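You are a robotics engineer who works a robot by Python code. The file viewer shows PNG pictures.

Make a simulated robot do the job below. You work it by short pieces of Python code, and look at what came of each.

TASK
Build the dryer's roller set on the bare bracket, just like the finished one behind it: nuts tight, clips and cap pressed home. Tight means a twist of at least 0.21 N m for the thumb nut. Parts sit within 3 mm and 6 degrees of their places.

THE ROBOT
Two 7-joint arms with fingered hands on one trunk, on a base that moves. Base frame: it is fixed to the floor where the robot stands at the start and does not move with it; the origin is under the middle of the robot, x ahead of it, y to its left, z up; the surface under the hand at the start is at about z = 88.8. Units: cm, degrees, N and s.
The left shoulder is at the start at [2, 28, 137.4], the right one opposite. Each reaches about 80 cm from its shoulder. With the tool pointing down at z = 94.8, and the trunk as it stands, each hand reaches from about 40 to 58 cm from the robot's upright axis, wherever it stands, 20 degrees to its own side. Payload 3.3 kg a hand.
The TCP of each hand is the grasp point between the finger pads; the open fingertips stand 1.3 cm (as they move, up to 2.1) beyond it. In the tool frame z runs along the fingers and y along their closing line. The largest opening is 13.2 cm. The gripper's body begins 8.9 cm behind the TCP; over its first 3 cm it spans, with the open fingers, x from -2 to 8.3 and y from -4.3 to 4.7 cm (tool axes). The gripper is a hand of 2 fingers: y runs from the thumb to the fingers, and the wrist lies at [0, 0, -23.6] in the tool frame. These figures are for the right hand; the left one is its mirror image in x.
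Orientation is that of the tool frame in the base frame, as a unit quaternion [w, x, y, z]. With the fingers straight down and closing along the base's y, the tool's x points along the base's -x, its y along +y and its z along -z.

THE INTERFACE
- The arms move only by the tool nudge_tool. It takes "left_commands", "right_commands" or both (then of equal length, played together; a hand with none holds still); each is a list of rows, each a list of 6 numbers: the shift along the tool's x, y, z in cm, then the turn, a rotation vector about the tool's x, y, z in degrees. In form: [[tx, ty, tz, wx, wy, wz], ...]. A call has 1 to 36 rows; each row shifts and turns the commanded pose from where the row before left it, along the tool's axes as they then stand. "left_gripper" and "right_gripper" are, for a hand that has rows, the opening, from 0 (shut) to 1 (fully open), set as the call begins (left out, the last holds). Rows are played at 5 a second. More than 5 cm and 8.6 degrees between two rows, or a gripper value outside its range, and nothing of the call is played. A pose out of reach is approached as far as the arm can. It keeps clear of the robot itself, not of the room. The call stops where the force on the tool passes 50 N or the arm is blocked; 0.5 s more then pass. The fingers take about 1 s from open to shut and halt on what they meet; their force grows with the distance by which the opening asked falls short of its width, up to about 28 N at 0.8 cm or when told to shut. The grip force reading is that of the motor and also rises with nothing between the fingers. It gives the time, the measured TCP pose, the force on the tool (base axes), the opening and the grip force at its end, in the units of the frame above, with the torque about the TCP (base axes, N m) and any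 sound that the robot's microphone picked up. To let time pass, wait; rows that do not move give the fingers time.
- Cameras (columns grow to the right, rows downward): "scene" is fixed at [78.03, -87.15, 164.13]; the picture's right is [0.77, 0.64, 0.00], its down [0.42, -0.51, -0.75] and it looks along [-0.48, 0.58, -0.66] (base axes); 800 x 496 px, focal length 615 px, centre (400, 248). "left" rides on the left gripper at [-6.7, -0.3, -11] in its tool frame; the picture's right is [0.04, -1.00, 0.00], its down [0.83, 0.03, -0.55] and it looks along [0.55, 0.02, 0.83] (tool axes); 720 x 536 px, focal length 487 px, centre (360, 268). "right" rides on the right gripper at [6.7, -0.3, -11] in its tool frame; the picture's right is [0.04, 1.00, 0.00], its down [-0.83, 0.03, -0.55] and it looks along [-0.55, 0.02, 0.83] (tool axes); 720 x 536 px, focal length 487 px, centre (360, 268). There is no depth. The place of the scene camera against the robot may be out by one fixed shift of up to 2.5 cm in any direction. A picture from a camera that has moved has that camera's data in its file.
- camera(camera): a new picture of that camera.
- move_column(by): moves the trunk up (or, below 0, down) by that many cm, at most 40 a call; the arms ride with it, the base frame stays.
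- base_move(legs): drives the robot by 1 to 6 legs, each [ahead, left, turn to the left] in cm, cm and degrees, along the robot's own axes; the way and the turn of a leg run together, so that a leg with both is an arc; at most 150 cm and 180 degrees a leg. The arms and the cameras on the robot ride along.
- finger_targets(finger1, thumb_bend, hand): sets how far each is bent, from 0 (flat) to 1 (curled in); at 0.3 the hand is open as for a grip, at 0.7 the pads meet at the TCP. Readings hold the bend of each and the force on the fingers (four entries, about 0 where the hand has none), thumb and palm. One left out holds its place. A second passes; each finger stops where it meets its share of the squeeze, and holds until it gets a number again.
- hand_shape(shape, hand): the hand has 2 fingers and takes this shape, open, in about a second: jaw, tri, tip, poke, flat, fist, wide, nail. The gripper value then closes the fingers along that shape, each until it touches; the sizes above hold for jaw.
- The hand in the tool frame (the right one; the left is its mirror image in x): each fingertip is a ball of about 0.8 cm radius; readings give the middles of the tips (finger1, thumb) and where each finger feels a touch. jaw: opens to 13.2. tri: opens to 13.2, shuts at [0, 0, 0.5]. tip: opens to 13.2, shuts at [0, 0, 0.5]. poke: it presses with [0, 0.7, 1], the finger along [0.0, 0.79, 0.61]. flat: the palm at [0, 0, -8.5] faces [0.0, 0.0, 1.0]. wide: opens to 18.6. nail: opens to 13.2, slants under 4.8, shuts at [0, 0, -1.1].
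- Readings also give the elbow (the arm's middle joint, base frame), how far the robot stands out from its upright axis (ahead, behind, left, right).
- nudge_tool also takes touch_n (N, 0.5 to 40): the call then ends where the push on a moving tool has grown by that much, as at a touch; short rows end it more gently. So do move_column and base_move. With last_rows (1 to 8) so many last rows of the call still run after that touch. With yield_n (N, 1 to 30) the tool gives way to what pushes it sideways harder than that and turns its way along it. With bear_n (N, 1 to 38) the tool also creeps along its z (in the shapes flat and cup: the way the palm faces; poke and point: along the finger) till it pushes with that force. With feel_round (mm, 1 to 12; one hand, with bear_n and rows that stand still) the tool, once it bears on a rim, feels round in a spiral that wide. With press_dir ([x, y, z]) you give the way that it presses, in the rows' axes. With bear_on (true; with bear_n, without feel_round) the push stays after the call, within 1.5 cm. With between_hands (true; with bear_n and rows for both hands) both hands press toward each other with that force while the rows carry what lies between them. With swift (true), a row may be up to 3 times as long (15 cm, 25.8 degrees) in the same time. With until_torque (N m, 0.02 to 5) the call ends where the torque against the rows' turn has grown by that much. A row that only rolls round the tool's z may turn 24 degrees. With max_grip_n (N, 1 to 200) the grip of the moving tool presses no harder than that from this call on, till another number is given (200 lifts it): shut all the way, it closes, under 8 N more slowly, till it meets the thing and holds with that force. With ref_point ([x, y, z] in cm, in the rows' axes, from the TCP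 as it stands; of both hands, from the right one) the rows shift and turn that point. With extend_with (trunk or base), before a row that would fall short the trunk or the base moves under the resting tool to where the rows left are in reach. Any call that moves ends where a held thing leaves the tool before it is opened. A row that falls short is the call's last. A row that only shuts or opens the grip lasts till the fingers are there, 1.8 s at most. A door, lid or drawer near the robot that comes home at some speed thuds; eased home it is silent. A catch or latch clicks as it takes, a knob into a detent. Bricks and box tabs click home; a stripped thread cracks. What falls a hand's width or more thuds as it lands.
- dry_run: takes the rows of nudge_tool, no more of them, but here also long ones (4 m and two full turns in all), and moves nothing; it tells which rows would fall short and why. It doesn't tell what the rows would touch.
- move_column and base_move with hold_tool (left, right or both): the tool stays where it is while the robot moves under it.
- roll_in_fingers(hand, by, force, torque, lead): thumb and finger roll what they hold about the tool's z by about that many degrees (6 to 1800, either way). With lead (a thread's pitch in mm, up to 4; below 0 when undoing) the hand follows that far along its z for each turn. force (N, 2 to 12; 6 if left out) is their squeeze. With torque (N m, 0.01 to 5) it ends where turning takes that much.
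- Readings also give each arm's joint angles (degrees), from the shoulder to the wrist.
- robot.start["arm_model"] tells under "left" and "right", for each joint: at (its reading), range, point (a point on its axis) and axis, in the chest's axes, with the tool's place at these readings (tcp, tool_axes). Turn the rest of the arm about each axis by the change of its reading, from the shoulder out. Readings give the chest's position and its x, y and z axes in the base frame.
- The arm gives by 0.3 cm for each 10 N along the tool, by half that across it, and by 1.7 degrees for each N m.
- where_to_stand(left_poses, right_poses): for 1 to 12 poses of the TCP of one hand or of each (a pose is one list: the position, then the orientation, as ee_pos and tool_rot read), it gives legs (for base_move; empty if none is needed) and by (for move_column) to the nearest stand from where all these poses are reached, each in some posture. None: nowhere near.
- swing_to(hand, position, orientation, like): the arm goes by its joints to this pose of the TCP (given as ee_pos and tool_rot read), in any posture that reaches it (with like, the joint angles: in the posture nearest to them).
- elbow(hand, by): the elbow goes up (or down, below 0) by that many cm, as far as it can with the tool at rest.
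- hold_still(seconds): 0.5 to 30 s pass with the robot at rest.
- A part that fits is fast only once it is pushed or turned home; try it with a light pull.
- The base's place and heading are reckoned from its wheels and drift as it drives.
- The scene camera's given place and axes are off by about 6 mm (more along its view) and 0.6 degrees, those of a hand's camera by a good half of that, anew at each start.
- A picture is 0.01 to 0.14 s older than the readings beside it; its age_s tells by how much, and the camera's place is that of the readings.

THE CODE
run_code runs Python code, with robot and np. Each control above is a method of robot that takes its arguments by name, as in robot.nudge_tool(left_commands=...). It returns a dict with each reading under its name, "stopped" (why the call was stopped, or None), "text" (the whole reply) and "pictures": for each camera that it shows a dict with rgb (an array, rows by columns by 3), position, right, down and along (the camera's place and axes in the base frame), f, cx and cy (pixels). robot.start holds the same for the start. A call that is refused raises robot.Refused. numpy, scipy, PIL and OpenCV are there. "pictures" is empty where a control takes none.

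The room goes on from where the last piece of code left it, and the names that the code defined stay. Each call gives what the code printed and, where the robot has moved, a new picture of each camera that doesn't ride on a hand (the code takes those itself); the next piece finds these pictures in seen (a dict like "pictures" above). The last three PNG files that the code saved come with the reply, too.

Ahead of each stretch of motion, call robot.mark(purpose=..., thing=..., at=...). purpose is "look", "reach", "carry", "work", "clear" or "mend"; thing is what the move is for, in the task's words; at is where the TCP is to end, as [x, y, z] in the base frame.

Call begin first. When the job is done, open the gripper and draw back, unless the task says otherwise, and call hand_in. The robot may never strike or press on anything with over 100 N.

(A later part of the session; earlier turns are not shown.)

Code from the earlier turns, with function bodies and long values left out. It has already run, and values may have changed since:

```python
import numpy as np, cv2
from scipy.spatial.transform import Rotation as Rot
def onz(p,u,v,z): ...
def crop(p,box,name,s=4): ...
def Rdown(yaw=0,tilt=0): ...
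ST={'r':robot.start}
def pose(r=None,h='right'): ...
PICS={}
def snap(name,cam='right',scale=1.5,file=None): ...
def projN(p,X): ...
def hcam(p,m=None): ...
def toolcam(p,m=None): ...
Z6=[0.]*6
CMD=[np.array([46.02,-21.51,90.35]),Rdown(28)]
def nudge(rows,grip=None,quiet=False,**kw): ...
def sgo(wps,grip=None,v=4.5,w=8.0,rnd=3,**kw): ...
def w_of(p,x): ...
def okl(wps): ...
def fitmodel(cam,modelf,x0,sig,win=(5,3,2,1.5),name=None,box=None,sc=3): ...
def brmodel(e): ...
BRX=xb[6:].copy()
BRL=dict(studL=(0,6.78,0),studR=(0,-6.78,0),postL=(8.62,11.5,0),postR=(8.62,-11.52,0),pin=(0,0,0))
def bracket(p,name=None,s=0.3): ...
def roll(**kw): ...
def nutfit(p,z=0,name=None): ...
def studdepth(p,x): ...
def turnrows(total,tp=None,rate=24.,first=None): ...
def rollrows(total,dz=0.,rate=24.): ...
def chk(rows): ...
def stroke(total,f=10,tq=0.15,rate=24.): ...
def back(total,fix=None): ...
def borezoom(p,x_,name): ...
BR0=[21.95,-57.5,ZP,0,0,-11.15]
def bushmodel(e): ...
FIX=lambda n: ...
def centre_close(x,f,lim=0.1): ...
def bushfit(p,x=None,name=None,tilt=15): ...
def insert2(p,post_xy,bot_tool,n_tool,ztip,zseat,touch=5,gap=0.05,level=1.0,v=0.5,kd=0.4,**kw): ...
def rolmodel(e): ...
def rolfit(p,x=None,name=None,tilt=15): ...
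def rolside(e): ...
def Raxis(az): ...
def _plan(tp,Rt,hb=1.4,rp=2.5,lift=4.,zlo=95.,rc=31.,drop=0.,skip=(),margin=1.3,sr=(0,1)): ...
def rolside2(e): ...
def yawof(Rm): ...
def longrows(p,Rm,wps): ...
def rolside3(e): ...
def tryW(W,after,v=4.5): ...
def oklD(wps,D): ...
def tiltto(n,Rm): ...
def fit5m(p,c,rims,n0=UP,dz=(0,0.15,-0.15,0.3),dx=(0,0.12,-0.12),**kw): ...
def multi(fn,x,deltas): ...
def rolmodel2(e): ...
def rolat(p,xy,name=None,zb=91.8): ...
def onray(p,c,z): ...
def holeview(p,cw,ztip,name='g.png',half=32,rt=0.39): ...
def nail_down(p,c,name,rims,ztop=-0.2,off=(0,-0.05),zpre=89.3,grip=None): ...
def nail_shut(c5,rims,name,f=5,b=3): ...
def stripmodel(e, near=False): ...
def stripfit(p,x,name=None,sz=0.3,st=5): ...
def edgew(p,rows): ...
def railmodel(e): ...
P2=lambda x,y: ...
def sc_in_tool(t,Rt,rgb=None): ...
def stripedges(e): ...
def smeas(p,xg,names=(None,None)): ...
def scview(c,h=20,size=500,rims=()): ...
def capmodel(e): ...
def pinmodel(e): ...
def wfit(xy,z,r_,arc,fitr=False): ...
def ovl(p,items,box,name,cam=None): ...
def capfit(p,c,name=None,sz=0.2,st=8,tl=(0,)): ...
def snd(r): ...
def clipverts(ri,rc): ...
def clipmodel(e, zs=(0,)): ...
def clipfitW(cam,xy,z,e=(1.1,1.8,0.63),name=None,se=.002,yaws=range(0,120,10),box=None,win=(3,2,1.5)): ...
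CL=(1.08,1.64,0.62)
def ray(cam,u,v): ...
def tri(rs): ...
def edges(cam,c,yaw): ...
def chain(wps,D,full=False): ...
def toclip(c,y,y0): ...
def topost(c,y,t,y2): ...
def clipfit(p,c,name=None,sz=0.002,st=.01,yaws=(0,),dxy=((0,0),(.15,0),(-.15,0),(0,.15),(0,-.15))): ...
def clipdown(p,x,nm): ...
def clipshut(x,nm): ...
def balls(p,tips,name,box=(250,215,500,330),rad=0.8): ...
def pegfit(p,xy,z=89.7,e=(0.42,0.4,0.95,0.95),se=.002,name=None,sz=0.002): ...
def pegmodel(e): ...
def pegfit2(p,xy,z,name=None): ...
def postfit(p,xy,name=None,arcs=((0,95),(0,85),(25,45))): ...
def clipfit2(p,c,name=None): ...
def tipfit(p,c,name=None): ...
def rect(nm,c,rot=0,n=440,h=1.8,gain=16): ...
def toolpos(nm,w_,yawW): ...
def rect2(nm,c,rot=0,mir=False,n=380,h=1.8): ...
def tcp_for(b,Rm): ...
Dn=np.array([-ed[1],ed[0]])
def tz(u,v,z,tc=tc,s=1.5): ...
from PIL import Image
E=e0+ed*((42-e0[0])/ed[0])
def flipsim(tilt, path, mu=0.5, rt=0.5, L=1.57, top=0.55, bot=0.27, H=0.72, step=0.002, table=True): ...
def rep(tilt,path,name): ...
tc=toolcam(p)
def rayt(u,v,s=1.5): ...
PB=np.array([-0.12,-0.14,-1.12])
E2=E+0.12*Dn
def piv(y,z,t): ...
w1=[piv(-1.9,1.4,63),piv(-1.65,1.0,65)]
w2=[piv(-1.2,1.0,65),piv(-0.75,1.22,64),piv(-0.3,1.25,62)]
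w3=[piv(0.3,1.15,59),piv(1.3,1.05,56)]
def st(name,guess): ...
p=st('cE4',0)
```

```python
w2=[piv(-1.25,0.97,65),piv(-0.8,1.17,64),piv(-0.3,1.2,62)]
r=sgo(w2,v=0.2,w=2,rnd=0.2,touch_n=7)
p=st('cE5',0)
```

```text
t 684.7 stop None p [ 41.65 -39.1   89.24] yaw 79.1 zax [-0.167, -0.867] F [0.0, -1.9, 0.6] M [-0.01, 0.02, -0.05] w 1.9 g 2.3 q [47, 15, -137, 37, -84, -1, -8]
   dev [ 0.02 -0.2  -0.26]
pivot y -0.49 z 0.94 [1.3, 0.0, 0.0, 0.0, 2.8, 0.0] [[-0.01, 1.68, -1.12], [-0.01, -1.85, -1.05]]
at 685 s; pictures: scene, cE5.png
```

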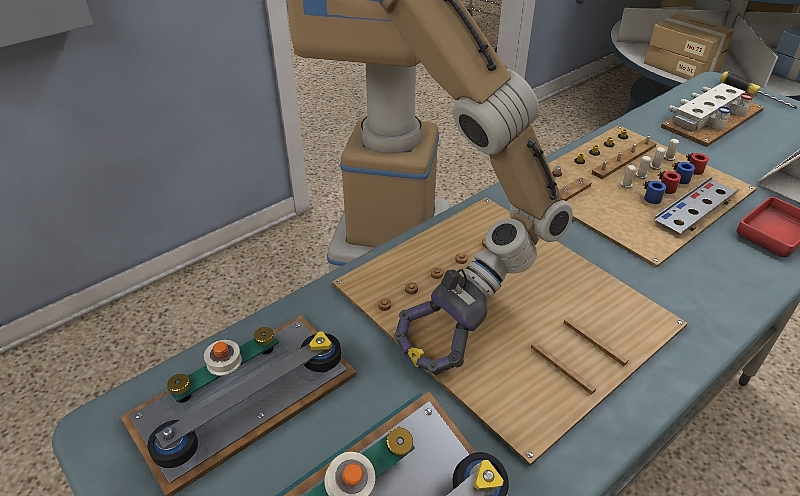

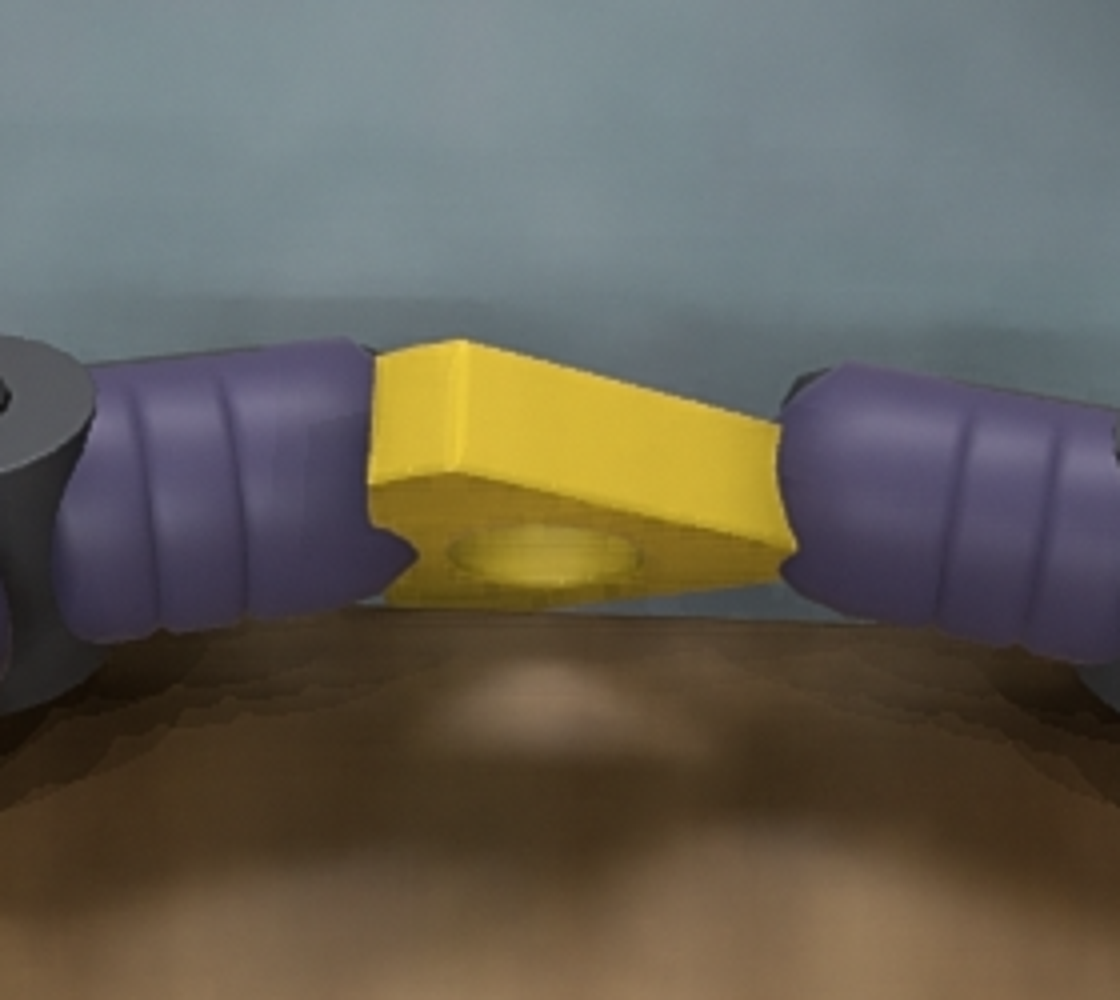

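```python
from scipy.optimize import least_squares
def pnp(p,pts,uv,x0,box=(220,150),s=4):
    tc=toolcam(p);pts=np.array(pts,float);uv=np.array(uv,float)/s+box
    f=lambda x:(projN(tc,Rot.from_rotvec(np.radians(x[3:])).apply(pts)+x[:3])-uv).ravel()
    o=least_squares(f,x0);x=o.x;print('pose',x.round(2),'res',np.abs(o.fun).max().round(2))
    Rc=Rot.from_rotvec(np.radians(x[3:]))
    ft=ST['r']['right_fingertips']
    for nm,t in zip(('finger','thumb'),ft): print('  ',nm,'ball in clip frame',Rc.inv().apply(np.array(t)+[-0.13,0,0]-x[:3]).round(2))
    hcam(p);n=p['Rt']@Rc.apply([0,0,1]);print('   world turn %.0f'%np.degrees(np.arctan2(-n[:2]@Dn,-n[2])));return x
print(clipverts(1.08,1.64))
x5=pnp(PICS['cE5'],[[1.57,-.56,0],[1.27,-1.08,0],[1.57,-.56,.82],[1.27,-1.08,.82],[.3,1.64,0],[0,0,0],[0,.62,0],[0,-.62,0]],
   [(462,470),(370,484),(462,339),(377,357),(797,548),(545,555),(642,558),(447,553)],[-0.3,-0.4,-1.5,0,35,0])
r0=ST['r']
x4=pnp(PICS['cE4'],[[1.57,-.56,0],[1.27,-1.08,0],[1.57,-.56,.82],[1.27,-1.08,.82],[.3,1.64,0],[-1.57,-.56,0],[-1.27,-1.08,0],[-.3,1.64,0]],
   [(465,313),(382,350),(471,249),(391,288),(820,513),(460,723),(382,684),(808,583)],[-0.3,-0.4,-1.5,0,0,0])
q=snap('sE5',cam='scene',scale=0);crop(q,(385,325,465,385),'sc.png',14)
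crop(PICS['cE5'],(280,215,440,320),'z1.png',8)
```

```text
[[ 1.64 -0.3 ]
 [ 1.64  0.3 ]
 [-0.56  1.57]
 [-1.08  1.27]
 [-1.08 -1.27]
 [-0.56 -1.57]]
pose [-0.67 -0.44 -1.14  1.6  35.82  1.17] res 1.0
   finger ball in clip frame [0.48 2.11 0.29]
   thumb ball in clip frame [ 0.34 -1.41  0.42]
   world turn 98
pose [-0.26 -0.39 -1.49 -0.75 -0.2   0.1 ] res 1.11
   finger ball in clip frame [0.13 2.07 0.4 ]
   thumb ball in clip frame [ 0.12 -1.46  0.42]
   world turn 65
at 685 s; pictures: sc.png, z1.png
```

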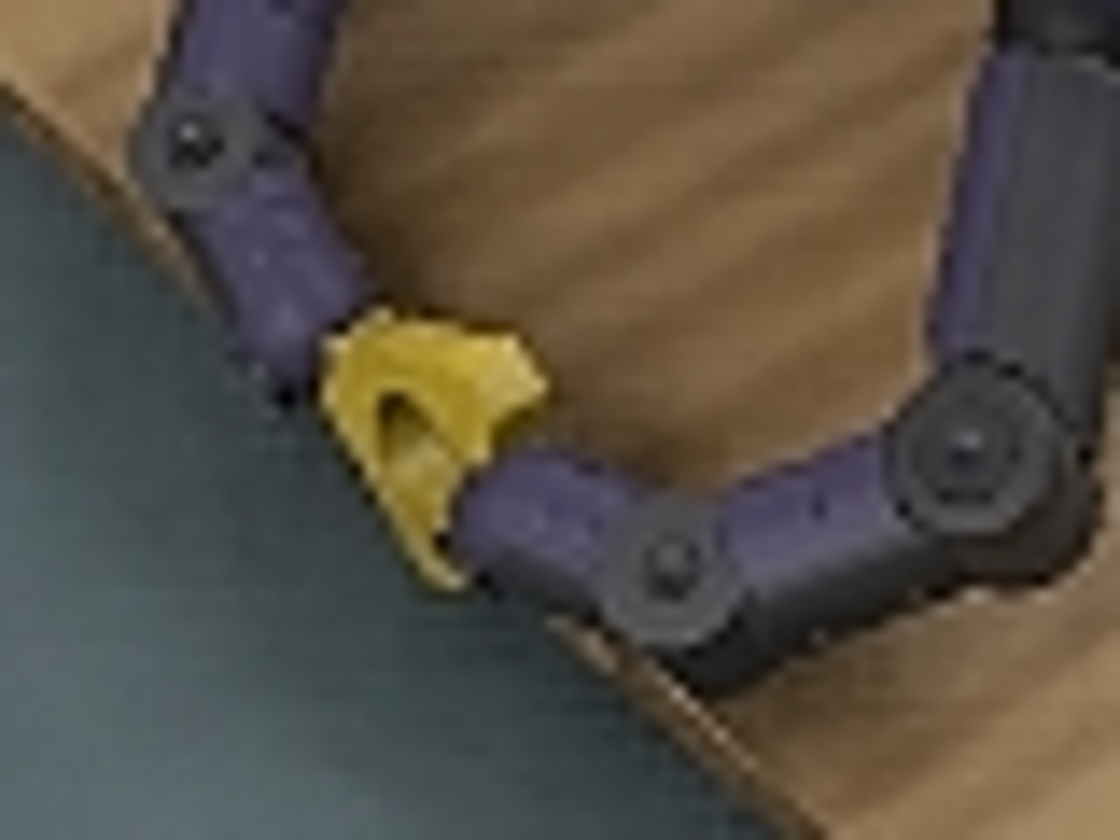

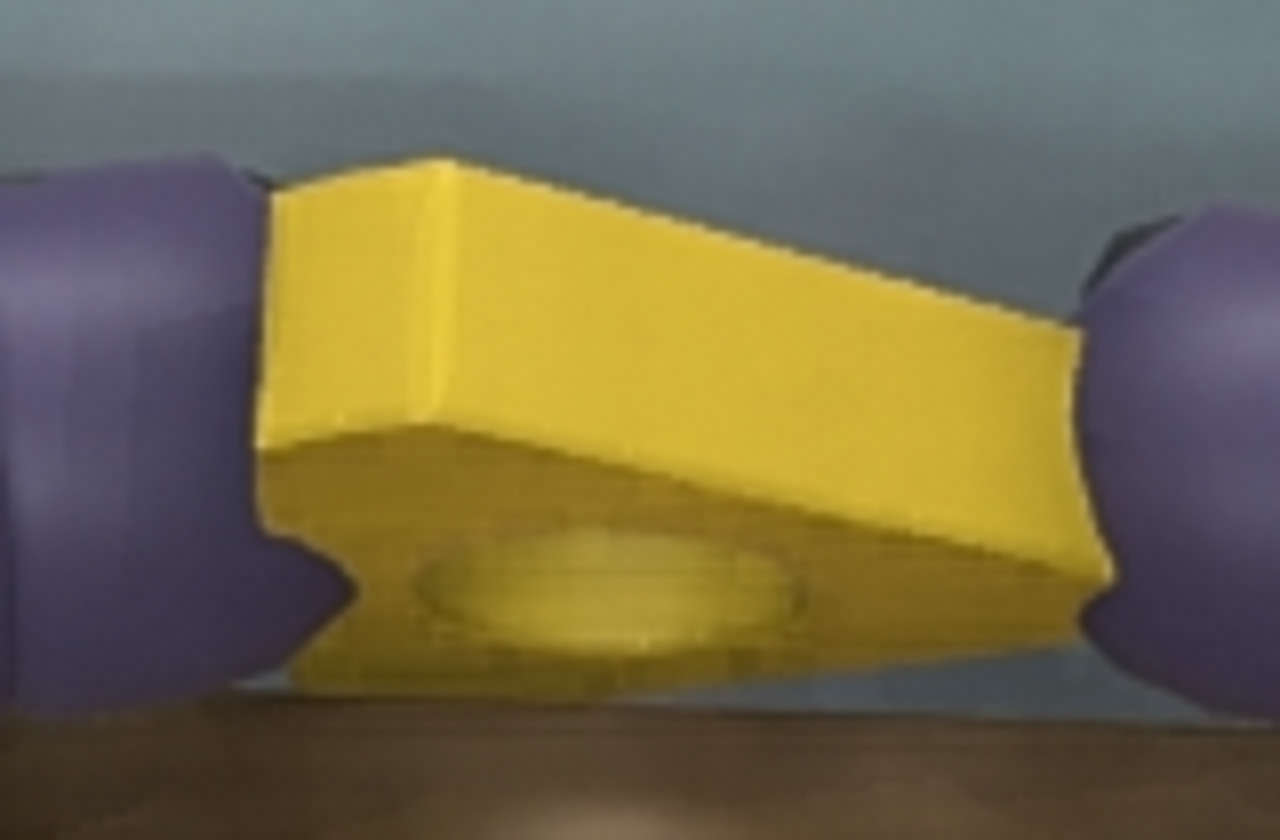

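```python
w3=[piv(0.0,1.33,61.5),piv(0.55,1.25,60.5)]
r=sgo(w3,v=0.2,w=2,rnd=0.2,touch_n=7)
p=st('cE6',0)
q=snap('sE6',cam='scene',scale=0);crop(q,(385,325,465,385),'sc.png',14)
```

```text
t 686.4 stop stopped in row 6 (right hand): the force on the tool changed by as much as was asked; the commanded pose now lies on the row's line, as far along as the tool got p [ 41.64 -38.74  89.64] yaw 78.7 zax [-0.173, -0.861] F [0.9, 0.2, 0.9] M [-0.03, 0.01, 0.02] w 1.82 g 2.2 q [48, 16, -136, 39, -84, -1, -8]
   >> stopped in row 6 (right hand): the force on the tool changed by as much as was asked; the commanded pose now lies on the row's line, as far along as the tool got
   dev [-0.15 -0.69  0.12]
pivot y -0.15 z 1.35 [2.4, 0.0, 0.1, 0.1, 2.3, 0.0] [[0.08, 1.59, -1.11], [-0.03, -2.03, -1.09]]
at 686 s; pictures: scene, cE6.png, sc.png
```

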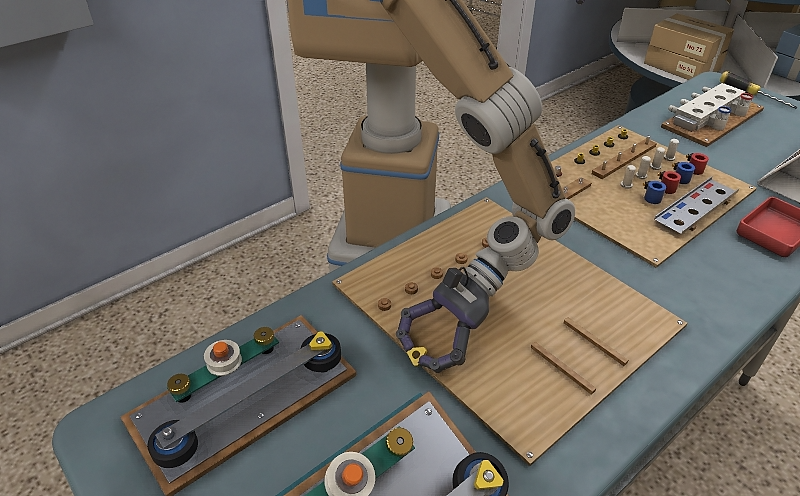

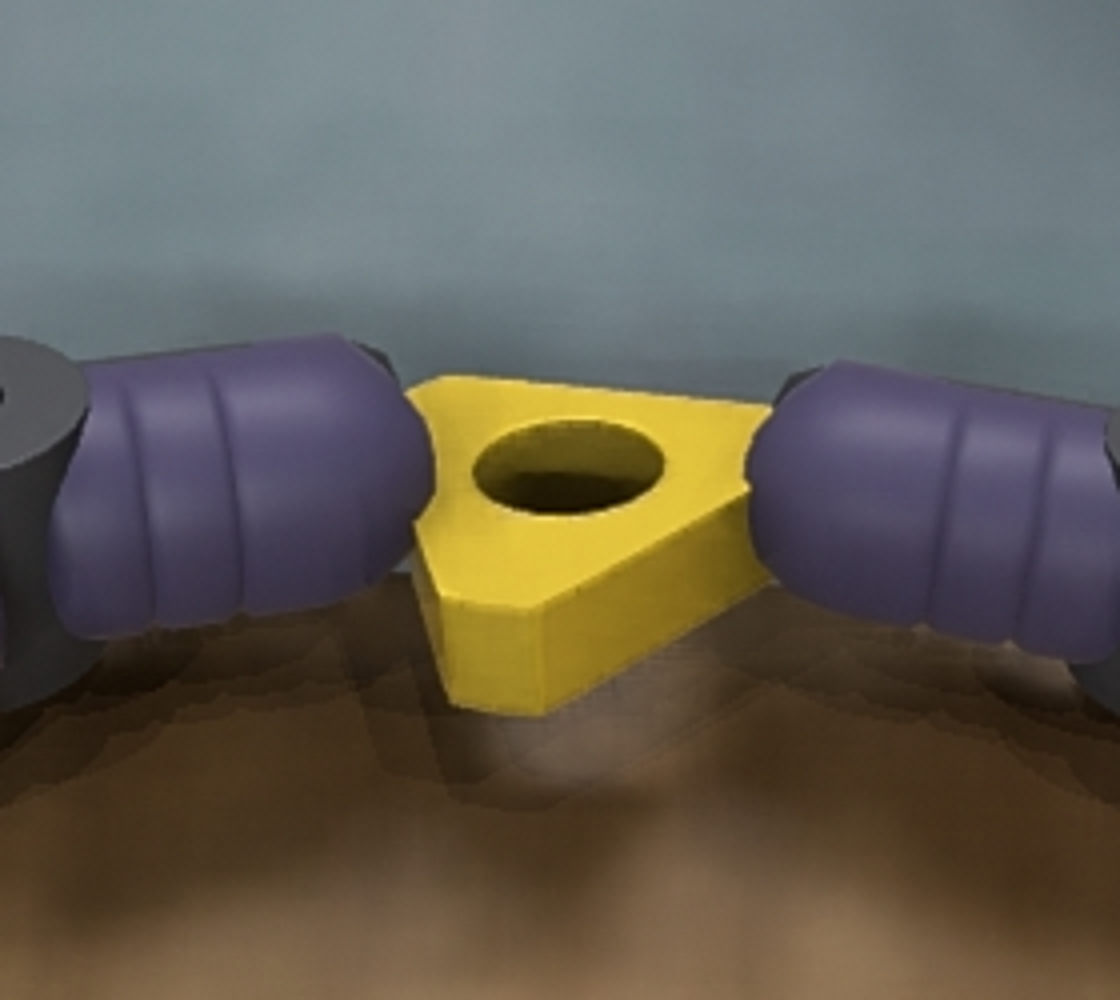

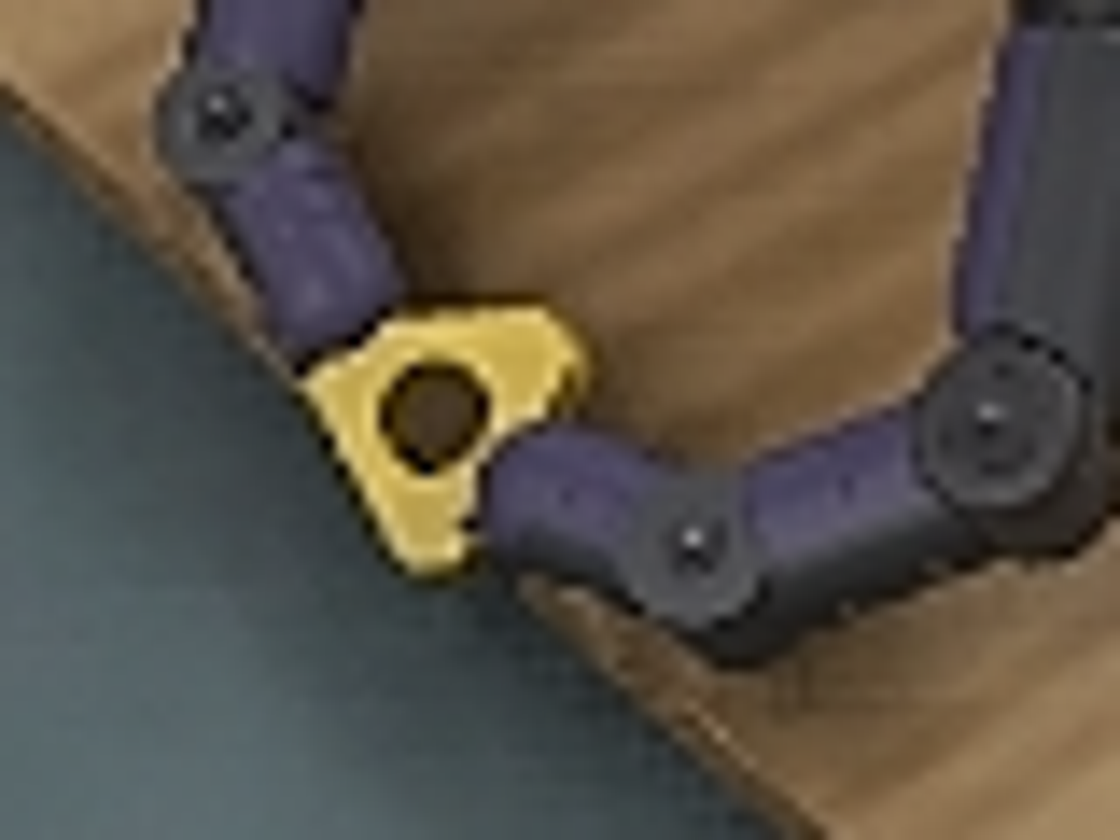

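```python
x6=pnp(PICS['cE6'],[[1.57,-.56,.82],[1.27,-1.08,.82],[1.57,-.56,0],[1.27,-1.08,0],[-1.57,-.56,.82],[0,0,.82]],
   [(535,607),(445,596),(543,716),(452,703),(445,376),(569,468)],[-0.8,-0.4,-1.0,0,90,0])
p=PICS['cE6'];Rc=Rot.from_rotvec(np.radians(x6[3:]))
for v in [[1.57,-.56,0],[1.27,-1.08,0],[-1.57,-.56,0],[-1.27,-1.08,0],[.3,1.64,0],[-.3,1.64,0],[0,0,.41]]:
    w=w_of(p,Rc.apply(v)+x6[:3]);print(v,'y %.2f z %.2f'%((w[:2]-E2)@Dn,w[2]-88.72))
print(CMD[0],pose()[0])
```

```text
pose [-1.24 -0.23 -0.51 13.77 85.81  6.99] res 0.45
   finger ball in clip frame [1.08 1.7  1.  ]
   thumb ball in clip frame [ 0.23 -1.81  1.19]
   world turn 148
[1.57, -0.56, 0] y 1.27 z 0.93
[1.27, -1.08, 0] y 1.15 z 0.80
[-1.57, -0.56, 0] y -1.30 z -0.73
[-1.27, -1.08, 0] y -0.93 z -0.54
[0.3, 1.64, 0] y -0.27 z 0.15
[-0.3, 1.64, 0] y -0.77 z -0.16
[0, 0, 0.41] y -0.36 z 0.42
[ 41.64 -38.74  89.64] [ 41.64 -38.74  89.64]
at 686 s; pictures: none, as the robot has not moved
```

```python
w4=[piv(0.5,1.4,60),piv(1.2,1.35,59),piv(2.1,1.25,57)]
r=sgo(w4,v=0.3,w=2,rnd=0.2,touch_n=7)
p=st('cE7',0)
q=snap('sE7',cam='scene',scale=0);crop(q,(385,320,465,380),'sc.png',14)
```

```text
t 688.7 stop None p [ 42.22 -36.44  89.58] yaw 79.5 zax [-0.149, -0.821] F [-0.1, 0.1, 0.7] M [0.02, 0.03, 0.0] w 1.83 g 1.7 q [52, 20, -132, 51, -84, -6, -2]
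   dev [0.13 0.06 0.12]
pivot y 2.18 z 1.38 [3.2, 0.0, 0.1, 0.1, 2.4, 0.0] [[0.0, 1.72, -1.08], [-0.01, -1.9, -1.14]]
at 689 s; pictures: scene, cE7.png, sc.png
```

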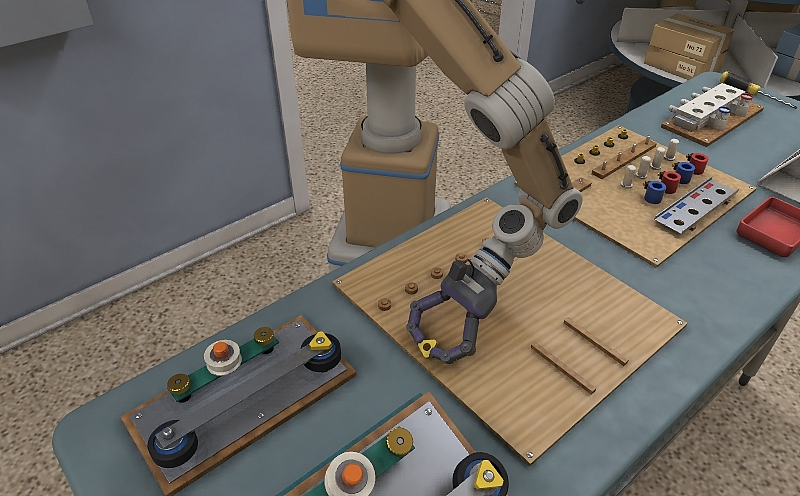

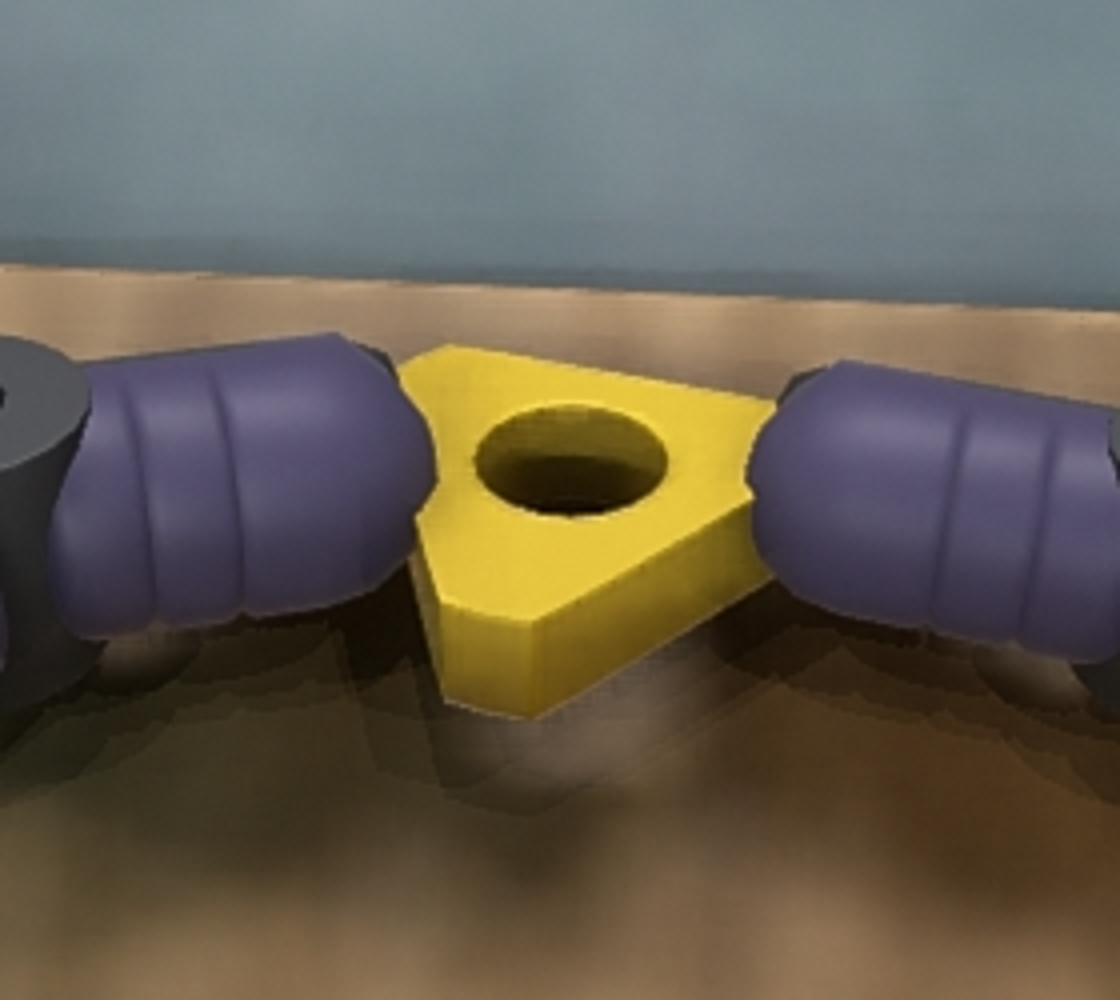

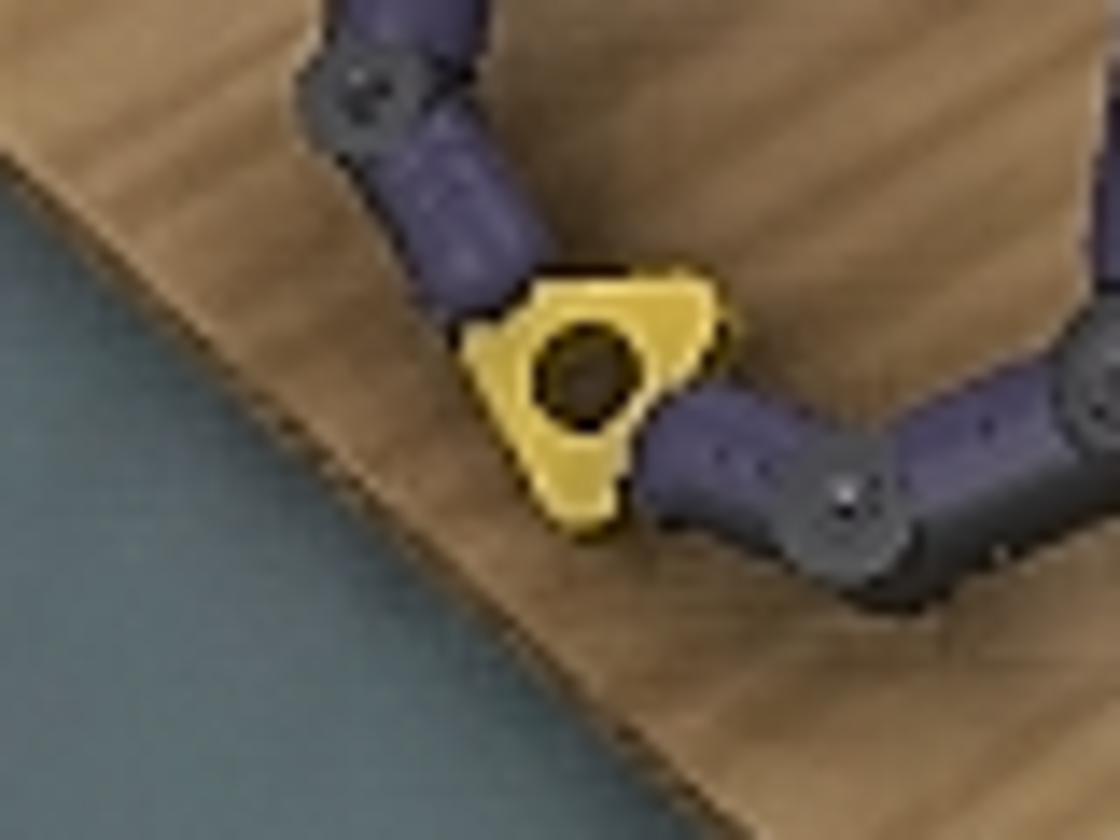

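```python
r=sgo([piv(2.25,1.02,56)],v=0.2,w=2,touch_n=6)
r=nudge([Z6,Z6],grip=4.0/13.2,max_grip_n=20)
p=snap('cE8',scale=1.5)
def clipw(p,c,name=None,yaws=(0,15,-15)):
    h=hcam(p);mf=lambda e:clipmodel(e)
    f=lambda x,name=None:fitmodel(h,mf,[*x[:6],*CL],[1,1,.1,.01,.01,10]+[.002]*3,win=(5,3,2,1.5),name=name)
    x=multi(f,list(c),[(a,b,0,0,0,y) for a,b in((0,0),(.25,0),(-.25,0),(0,.25),(0,-.25)) for y in yaws])
    if name: f(x,name)
    return x
h=hcam(p);rgb=p['rgb'].astype(int);m=(rgb[...,0]>140)&(rgb[...,1]>120)&(rgb[...,2]<90)&(rgb[...,0]-rgb[...,2]>95)
vv,uu=np.nonzero(m);c=onz(h,uu.mean(),vv.mean(),89.45);print(c,m.sum())
xw=clipw(p,[c[0],c[1],89.54,0,0,60],'fit.png',yaws=(0,20,-20,40,-40,60));print(xw[:6])
```

```text
t 689.5 stop None p [ 42.06 -36.3   89.3 ] yaw 79.4 zax [-0.151, -0.815] F [0.0, 0.1, 3.3] M [-0.02, -0.03, 0.0] w 1.86 g 2.1 q [52, 20, -131, 51, -83, -6, -2]
   dev [-0.06  0.05  0.09]
t 690.7 stop None p [ 42.12 -36.28  89.12] yaw 79.2 zax [-0.155, -0.813] F [0.4, 0.4, -0.6] M [-0.01, -0.02, -0.01] w 3.88 g 0.1 q [52, 20, -131, 51, -83, -6, -2]
   dev [ 0.01  0.06 -0.11]
[ 42.57 -35.26  89.45] 5610
  model [ 42.55 -35.36  89.41   0.    -0.    67.69   1.08   1.64   0.62] inliers 1.00
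  model [ 42.54 -35.37  89.37   0.    -0.    67.69   1.08   1.64   0.62] inliers 1.00
[ 42.55 -35.36  89.41   0.    -0.    67.69]
at 691 s; pictures: scene, cE8.png, fit.png
```

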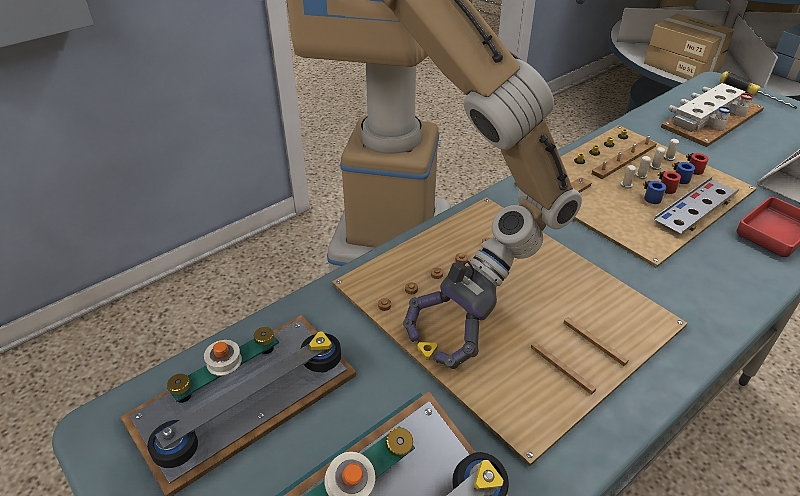

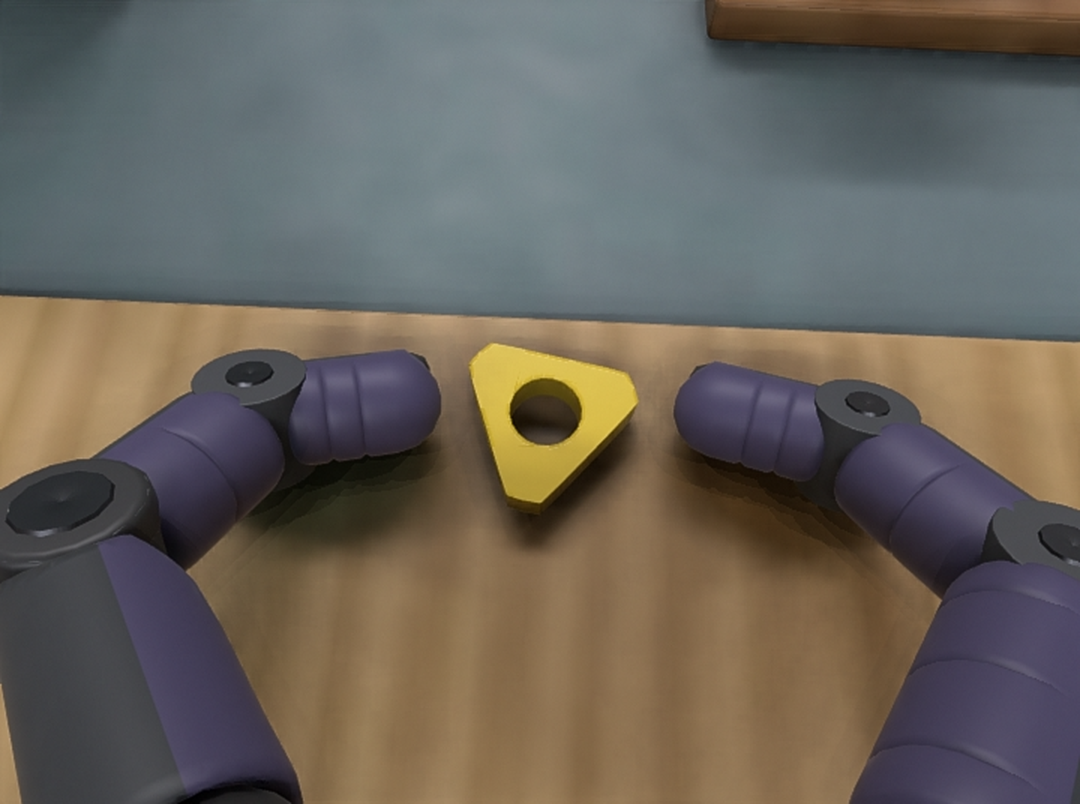

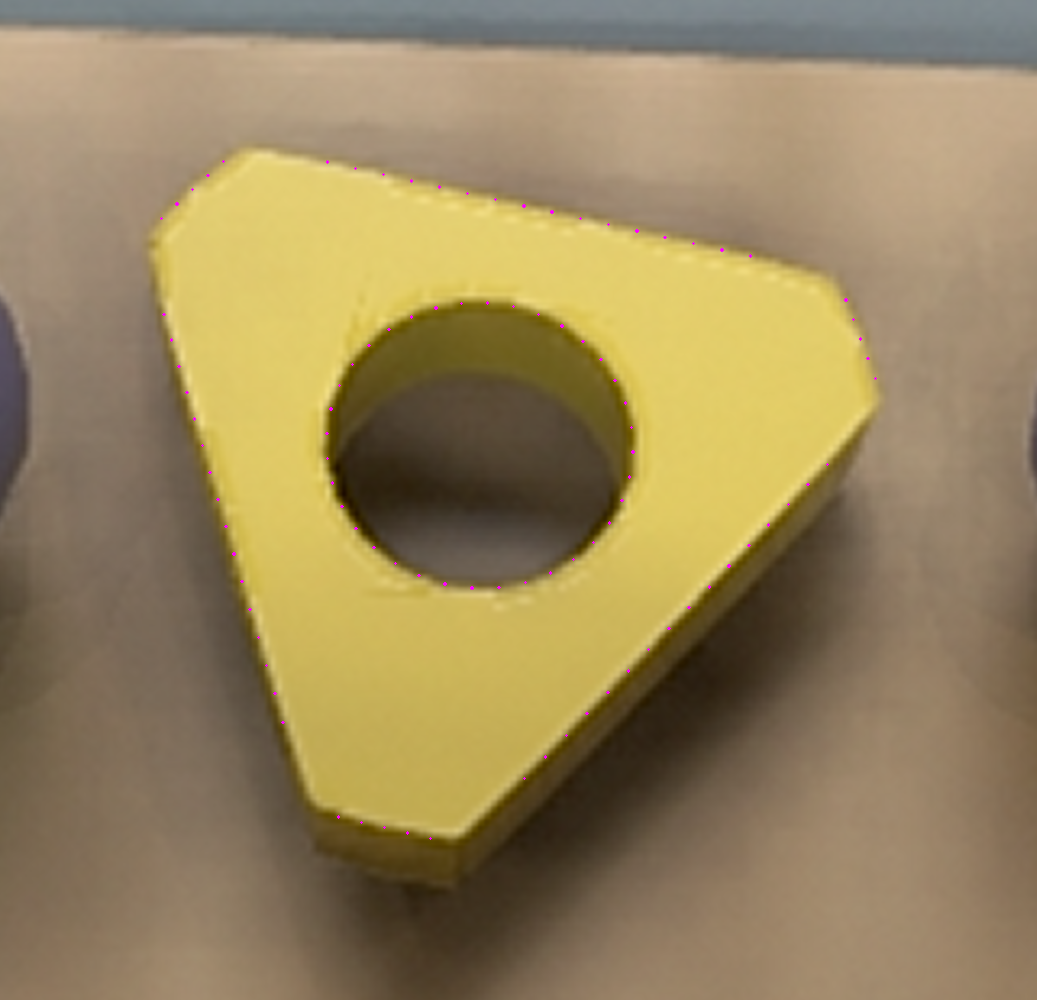

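```python
Rg=Rdown(xw[5]+120-90+0.3,0)
g=np.r_[xw[:2]+0.28*np.array([np.cos(np.radians(xw[5]+120)),np.sin(np.radians(xw[5]+120))]),0]
Tg=g-Rg@np.array([-0.15,-0.12,0]);Tg[2]=89.6
robot.mark(purpose='mend',thing='right clip',at=[round(Tg[0],1),round(Tg[1],1),88.6])
wps=[piv(2.3,2.0,45),(Tg+[0,0,0.7],Rdown(92,-10)),(Tg,Rg)]
r=sgo(wps,v=1.5,w=6,rnd=0.6,grip=3.7/13.2)
p=snap('cE9',scale=0)
x=clipfit(p,[-0.15,-0.4,0.1,0,0,90.],name='fit.png',sz=0.2,st=.5)
print(x[:6])
```

```text
t 693.5 stop None p [ 42.12 -35.5   89.7 ] yaw 98.1 zax [0.001, 0.007] F [0.1, 0.3, -0.5] M [0.0, -0.06, 0.01] w 3.75 g 0.0 q [61, 81, -125, 104, -27, -16, -56]
   dev [-0.05  0.06  0.1 ]
  model [-0.19 -0.38  0.12 -0.04 -0.01 90.48  1.08  1.64  0.62] inliers 1.00
  model [-0.2  -0.38  0.12 -0.08 -0.01 90.48  1.08  1.64  0.62] inliers 1.00
  clip top [ 42.47 -35.26  89.59] corner yaw 67.6
[-0.19 -0.38  0.12 -0.04 -0.01 90.48]
at 693 s; pictures: scene, fit.png
```

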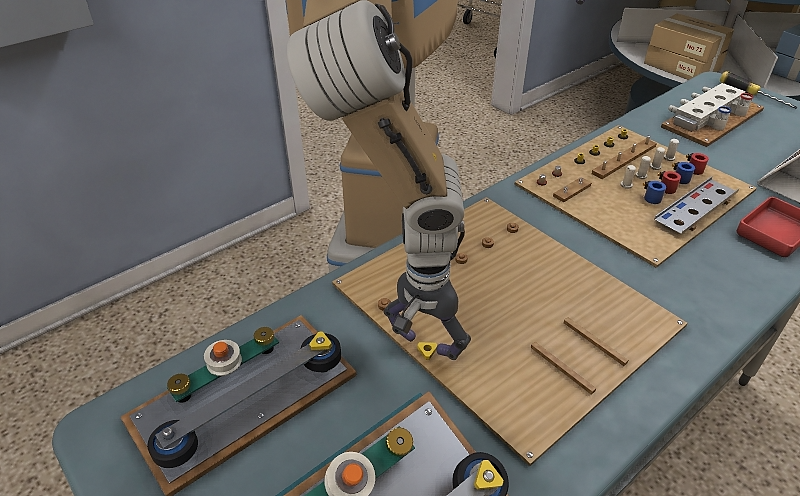

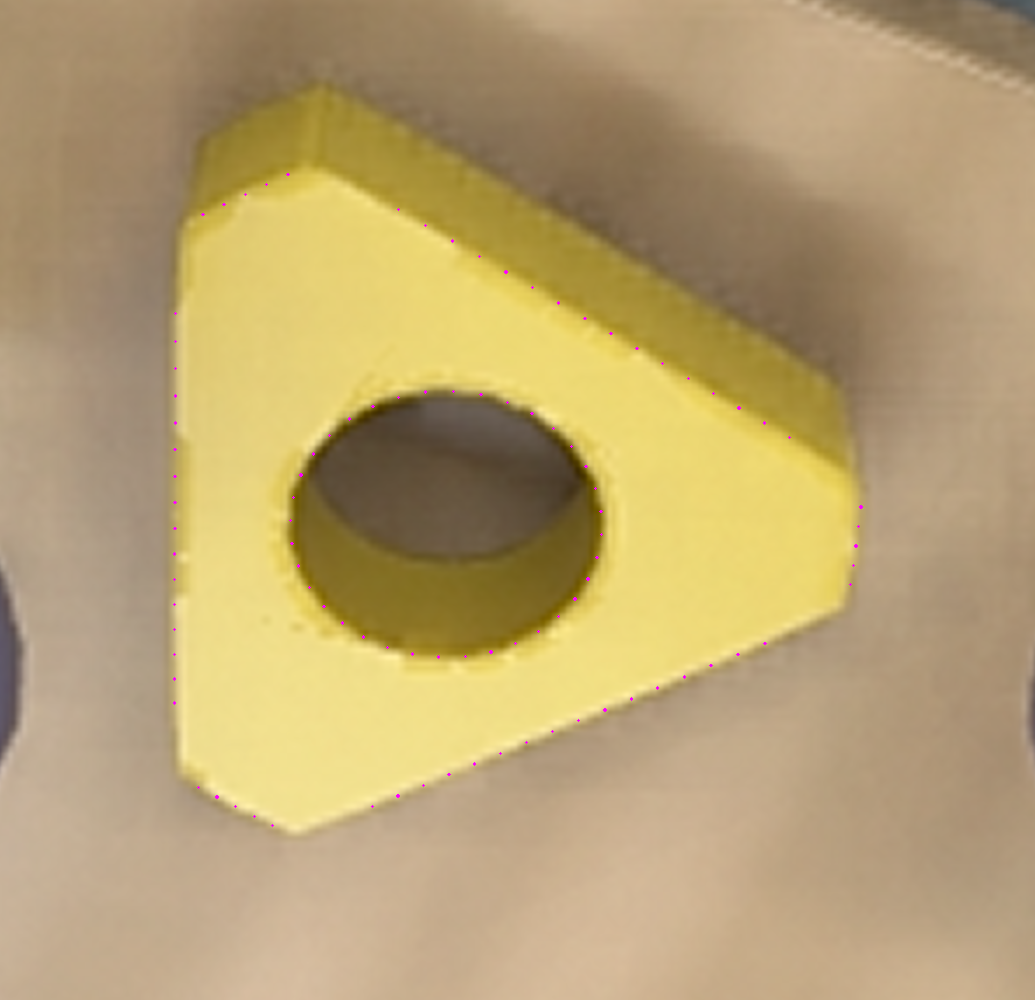

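```python
r=nudge([[-0.03,0,0.45,0,0,0],[-0.02,0,0.4,0,0,0],[0,0,0.2,0,0,0],[0,0,0.12,0,0,0],[0,0,0.1,0,0,0],Z6],touch_n=2.5)
print(r['right_fingertips'], r['right_finger forces'])
p=snap('cF0',scale=0)
x=clipfit(p,[-0.15,-0.4,-1.05,0,0,90.],name='fit.png',sz=0.1,st=.5)
```

```text
t 695.1 stop stopped in row 6 (right hand): the force on the tool changed by as much as was asked; the commanded pose now lies on the row's line, as far along as the tool got p [ 42.04 -35.48  88.45] yaw 98.0 zax [0.001, 0.007] F [0.1, 0.0, 0.2] M [0.0, 0.01, 0.01] w 3.76 g 0.1 q [59, 78, -126, 101, -25, -16, -56]
   >> stopped in row 6 (right hand): the force on the tool changed by as much as was asked; the commanded pose now lies on the row's line, as far along as the tool got
   dev [-0.11  0.02  0.09]
[[0.02, 2.62, -1.06], [-0.02, -2.74, -1.11]] [0.3, 0.0, 0.0, 0.0, 0.0, 0.0]
  model [-0.11 -0.37 -1.01 -0.02  0.02 90.35  1.08  1.64  0.62] inliers 1.00
  model [-0.12 -0.37 -0.99 -0.06  0.01 90.35  1.08  1.64  0.62] inliers 1.00
  clip top [ 42.39 -35.33  89.46] corner yaw 67.7
at 695 s; pictures: scene, fit.png
```

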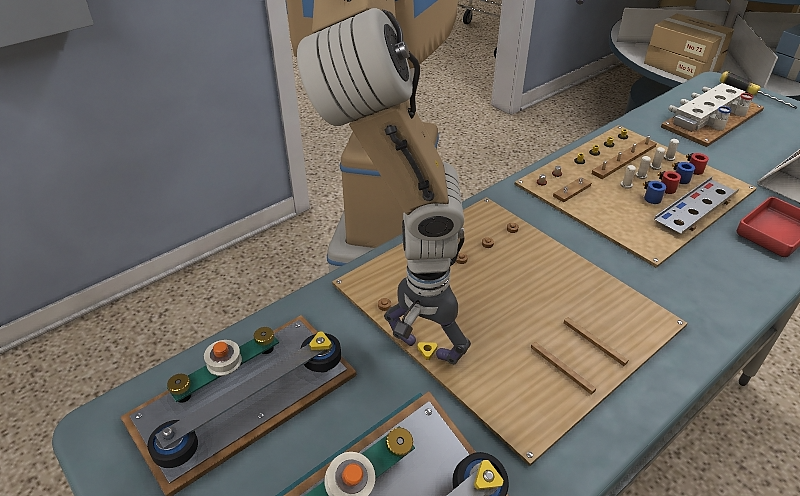

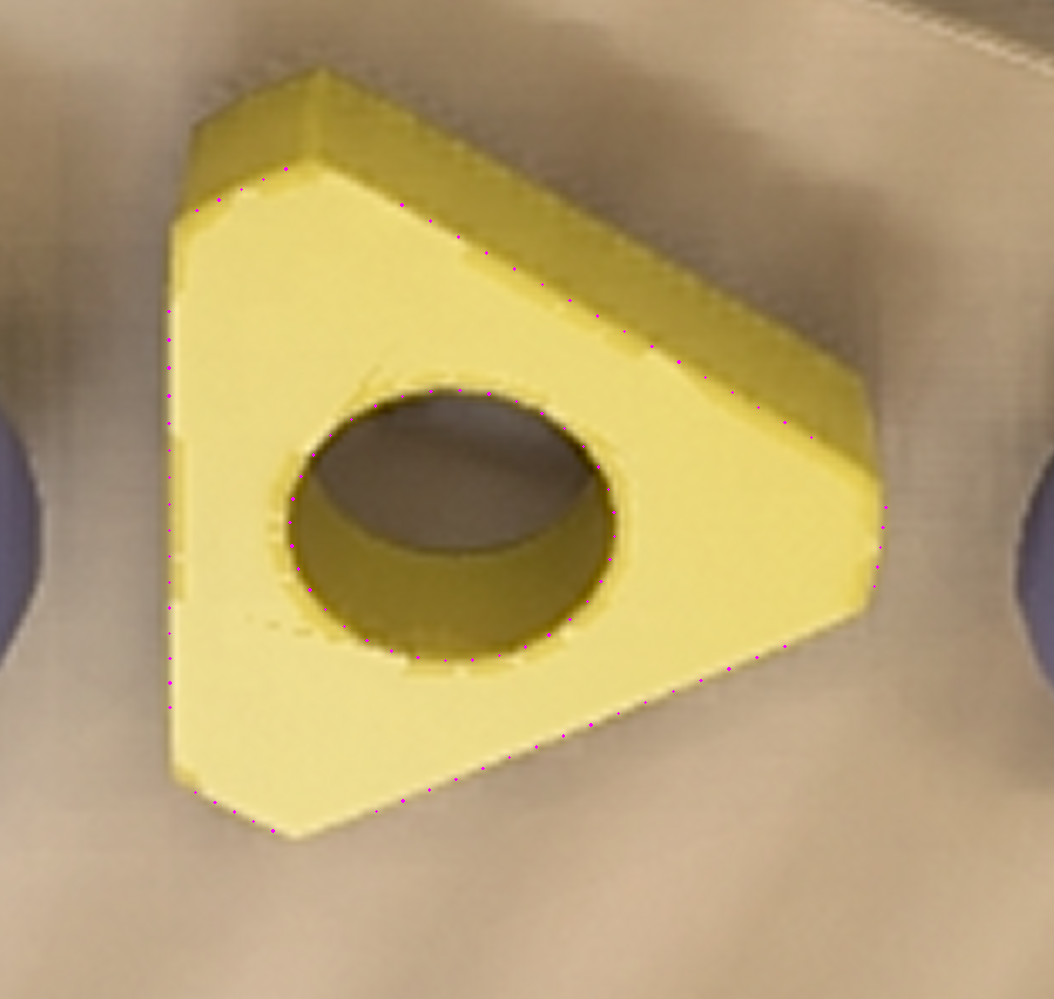

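```python
r=nudge([Z6]*2,grip=0.0,max_grip_n=2)
print(r['right_fingertips'], r['right_finger forces'])
r=nudge([[0,0,-0.15,0,0,0],[0,0,-0.3,0,0,0],[0,0,-0.35,0,0,0],[0,0,-0.2,0,0,0]])
print(r['right_fingertips'], r['right_finger forces'])
p=snap('cF1',scale=0)
x=clipfit(p,[-0.15,-0.4,-1.0,0,0,90.],name='fit.png',sz=0.2,st=3)
ims=[rect2('cF0',[-0.11,-0.37,-1.0,0,0,90.3]),rect2('cE1',[-0.17,-0.42,-1.6,0,0,90.3])]
print([n for n in PICS if n.startswith(('cB','cA'))])
Image.fromarray(np.hstack(ims)).save('faces.png')
pk=np.array([31.2,-32.05,0])
for yaw in(98,80,60):
    Rk=Rdown(yaw,0);T=pk-Rk@np.array([-0.12,-0.38,0]);T[2]=90.5
    print(yaw,okl([(T,Rk),(T-[0,0,1.8],Rk)]))
```

```text
t 696.5 stop None p [ 42.02 -35.49  88.46] yaw 98.0 zax [0.001, 0.007] F [0.1, -0.9, 0.3] M [0.02, 0.01, 0.0] w 2.27 g 1.8 q [59, 78, -126, 101, -24, -16, -56]
   dev [-0.02 -0.01  0.01]
[[0.06, 1.76, -1.0], [-0.01, -2.26, -1.05]] [1.9, 0.1, 0.0, 0.0, 1.9, 0.0]
t 697.6 stop None p [ 42.05 -35.34  89.49] yaw 98.0 zax [0.001, 0.007] F [0.6, 0.4, -0.3] M [0.02, 0.02, 0.03] w 2.32 g 1.9 q [61, 80, -125, 104, -27, -17, -56]
   dev [0.02 0.15 0.04]
[[0.0, 1.81, -1.14], [-0.01, -2.26, -1.05]] [1.8, 0.0, 0.0, 0.1, 1.7, 0.0]
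  model [-0.12 -0.51 -0.99 -1.3   1.04 90.1   1.08  1.64  0.62] inliers 0.88
  model [-0.12 -0.51 -0.98 -1.61  1.24 89.97  1.08  1.64  0.62] inliers 0.87
  clip top [ 42.54 -35.16  90.48] corner yaw 68.0
['cAh', 'cAd', 'cAg', 'cAx', 'cAe', 'cAf', 'cAf2', 'cAg2', 'cAl', 'cA1', 'cAm', 'cAn', 'cAo', 'cAp', 'cAq', 'cAr', 'cA2', 'cA3', 'cA4', 'cA5', 'cA6', 'cA7', 'cA8', 'cA9', 'cA10', 'cA11', 'cA12', 'cA13', 'cA14', 'cA15', 'cA16', 'cBh', 'cBd', 'cBo', 'cBp', 'cBq', 'cB2', 'cB3', 'cB4', 'cB5', 'cB6']
98 ok
80 ok
60 ok
at 698 s; pictures: scene, fit.png, faces.png
```

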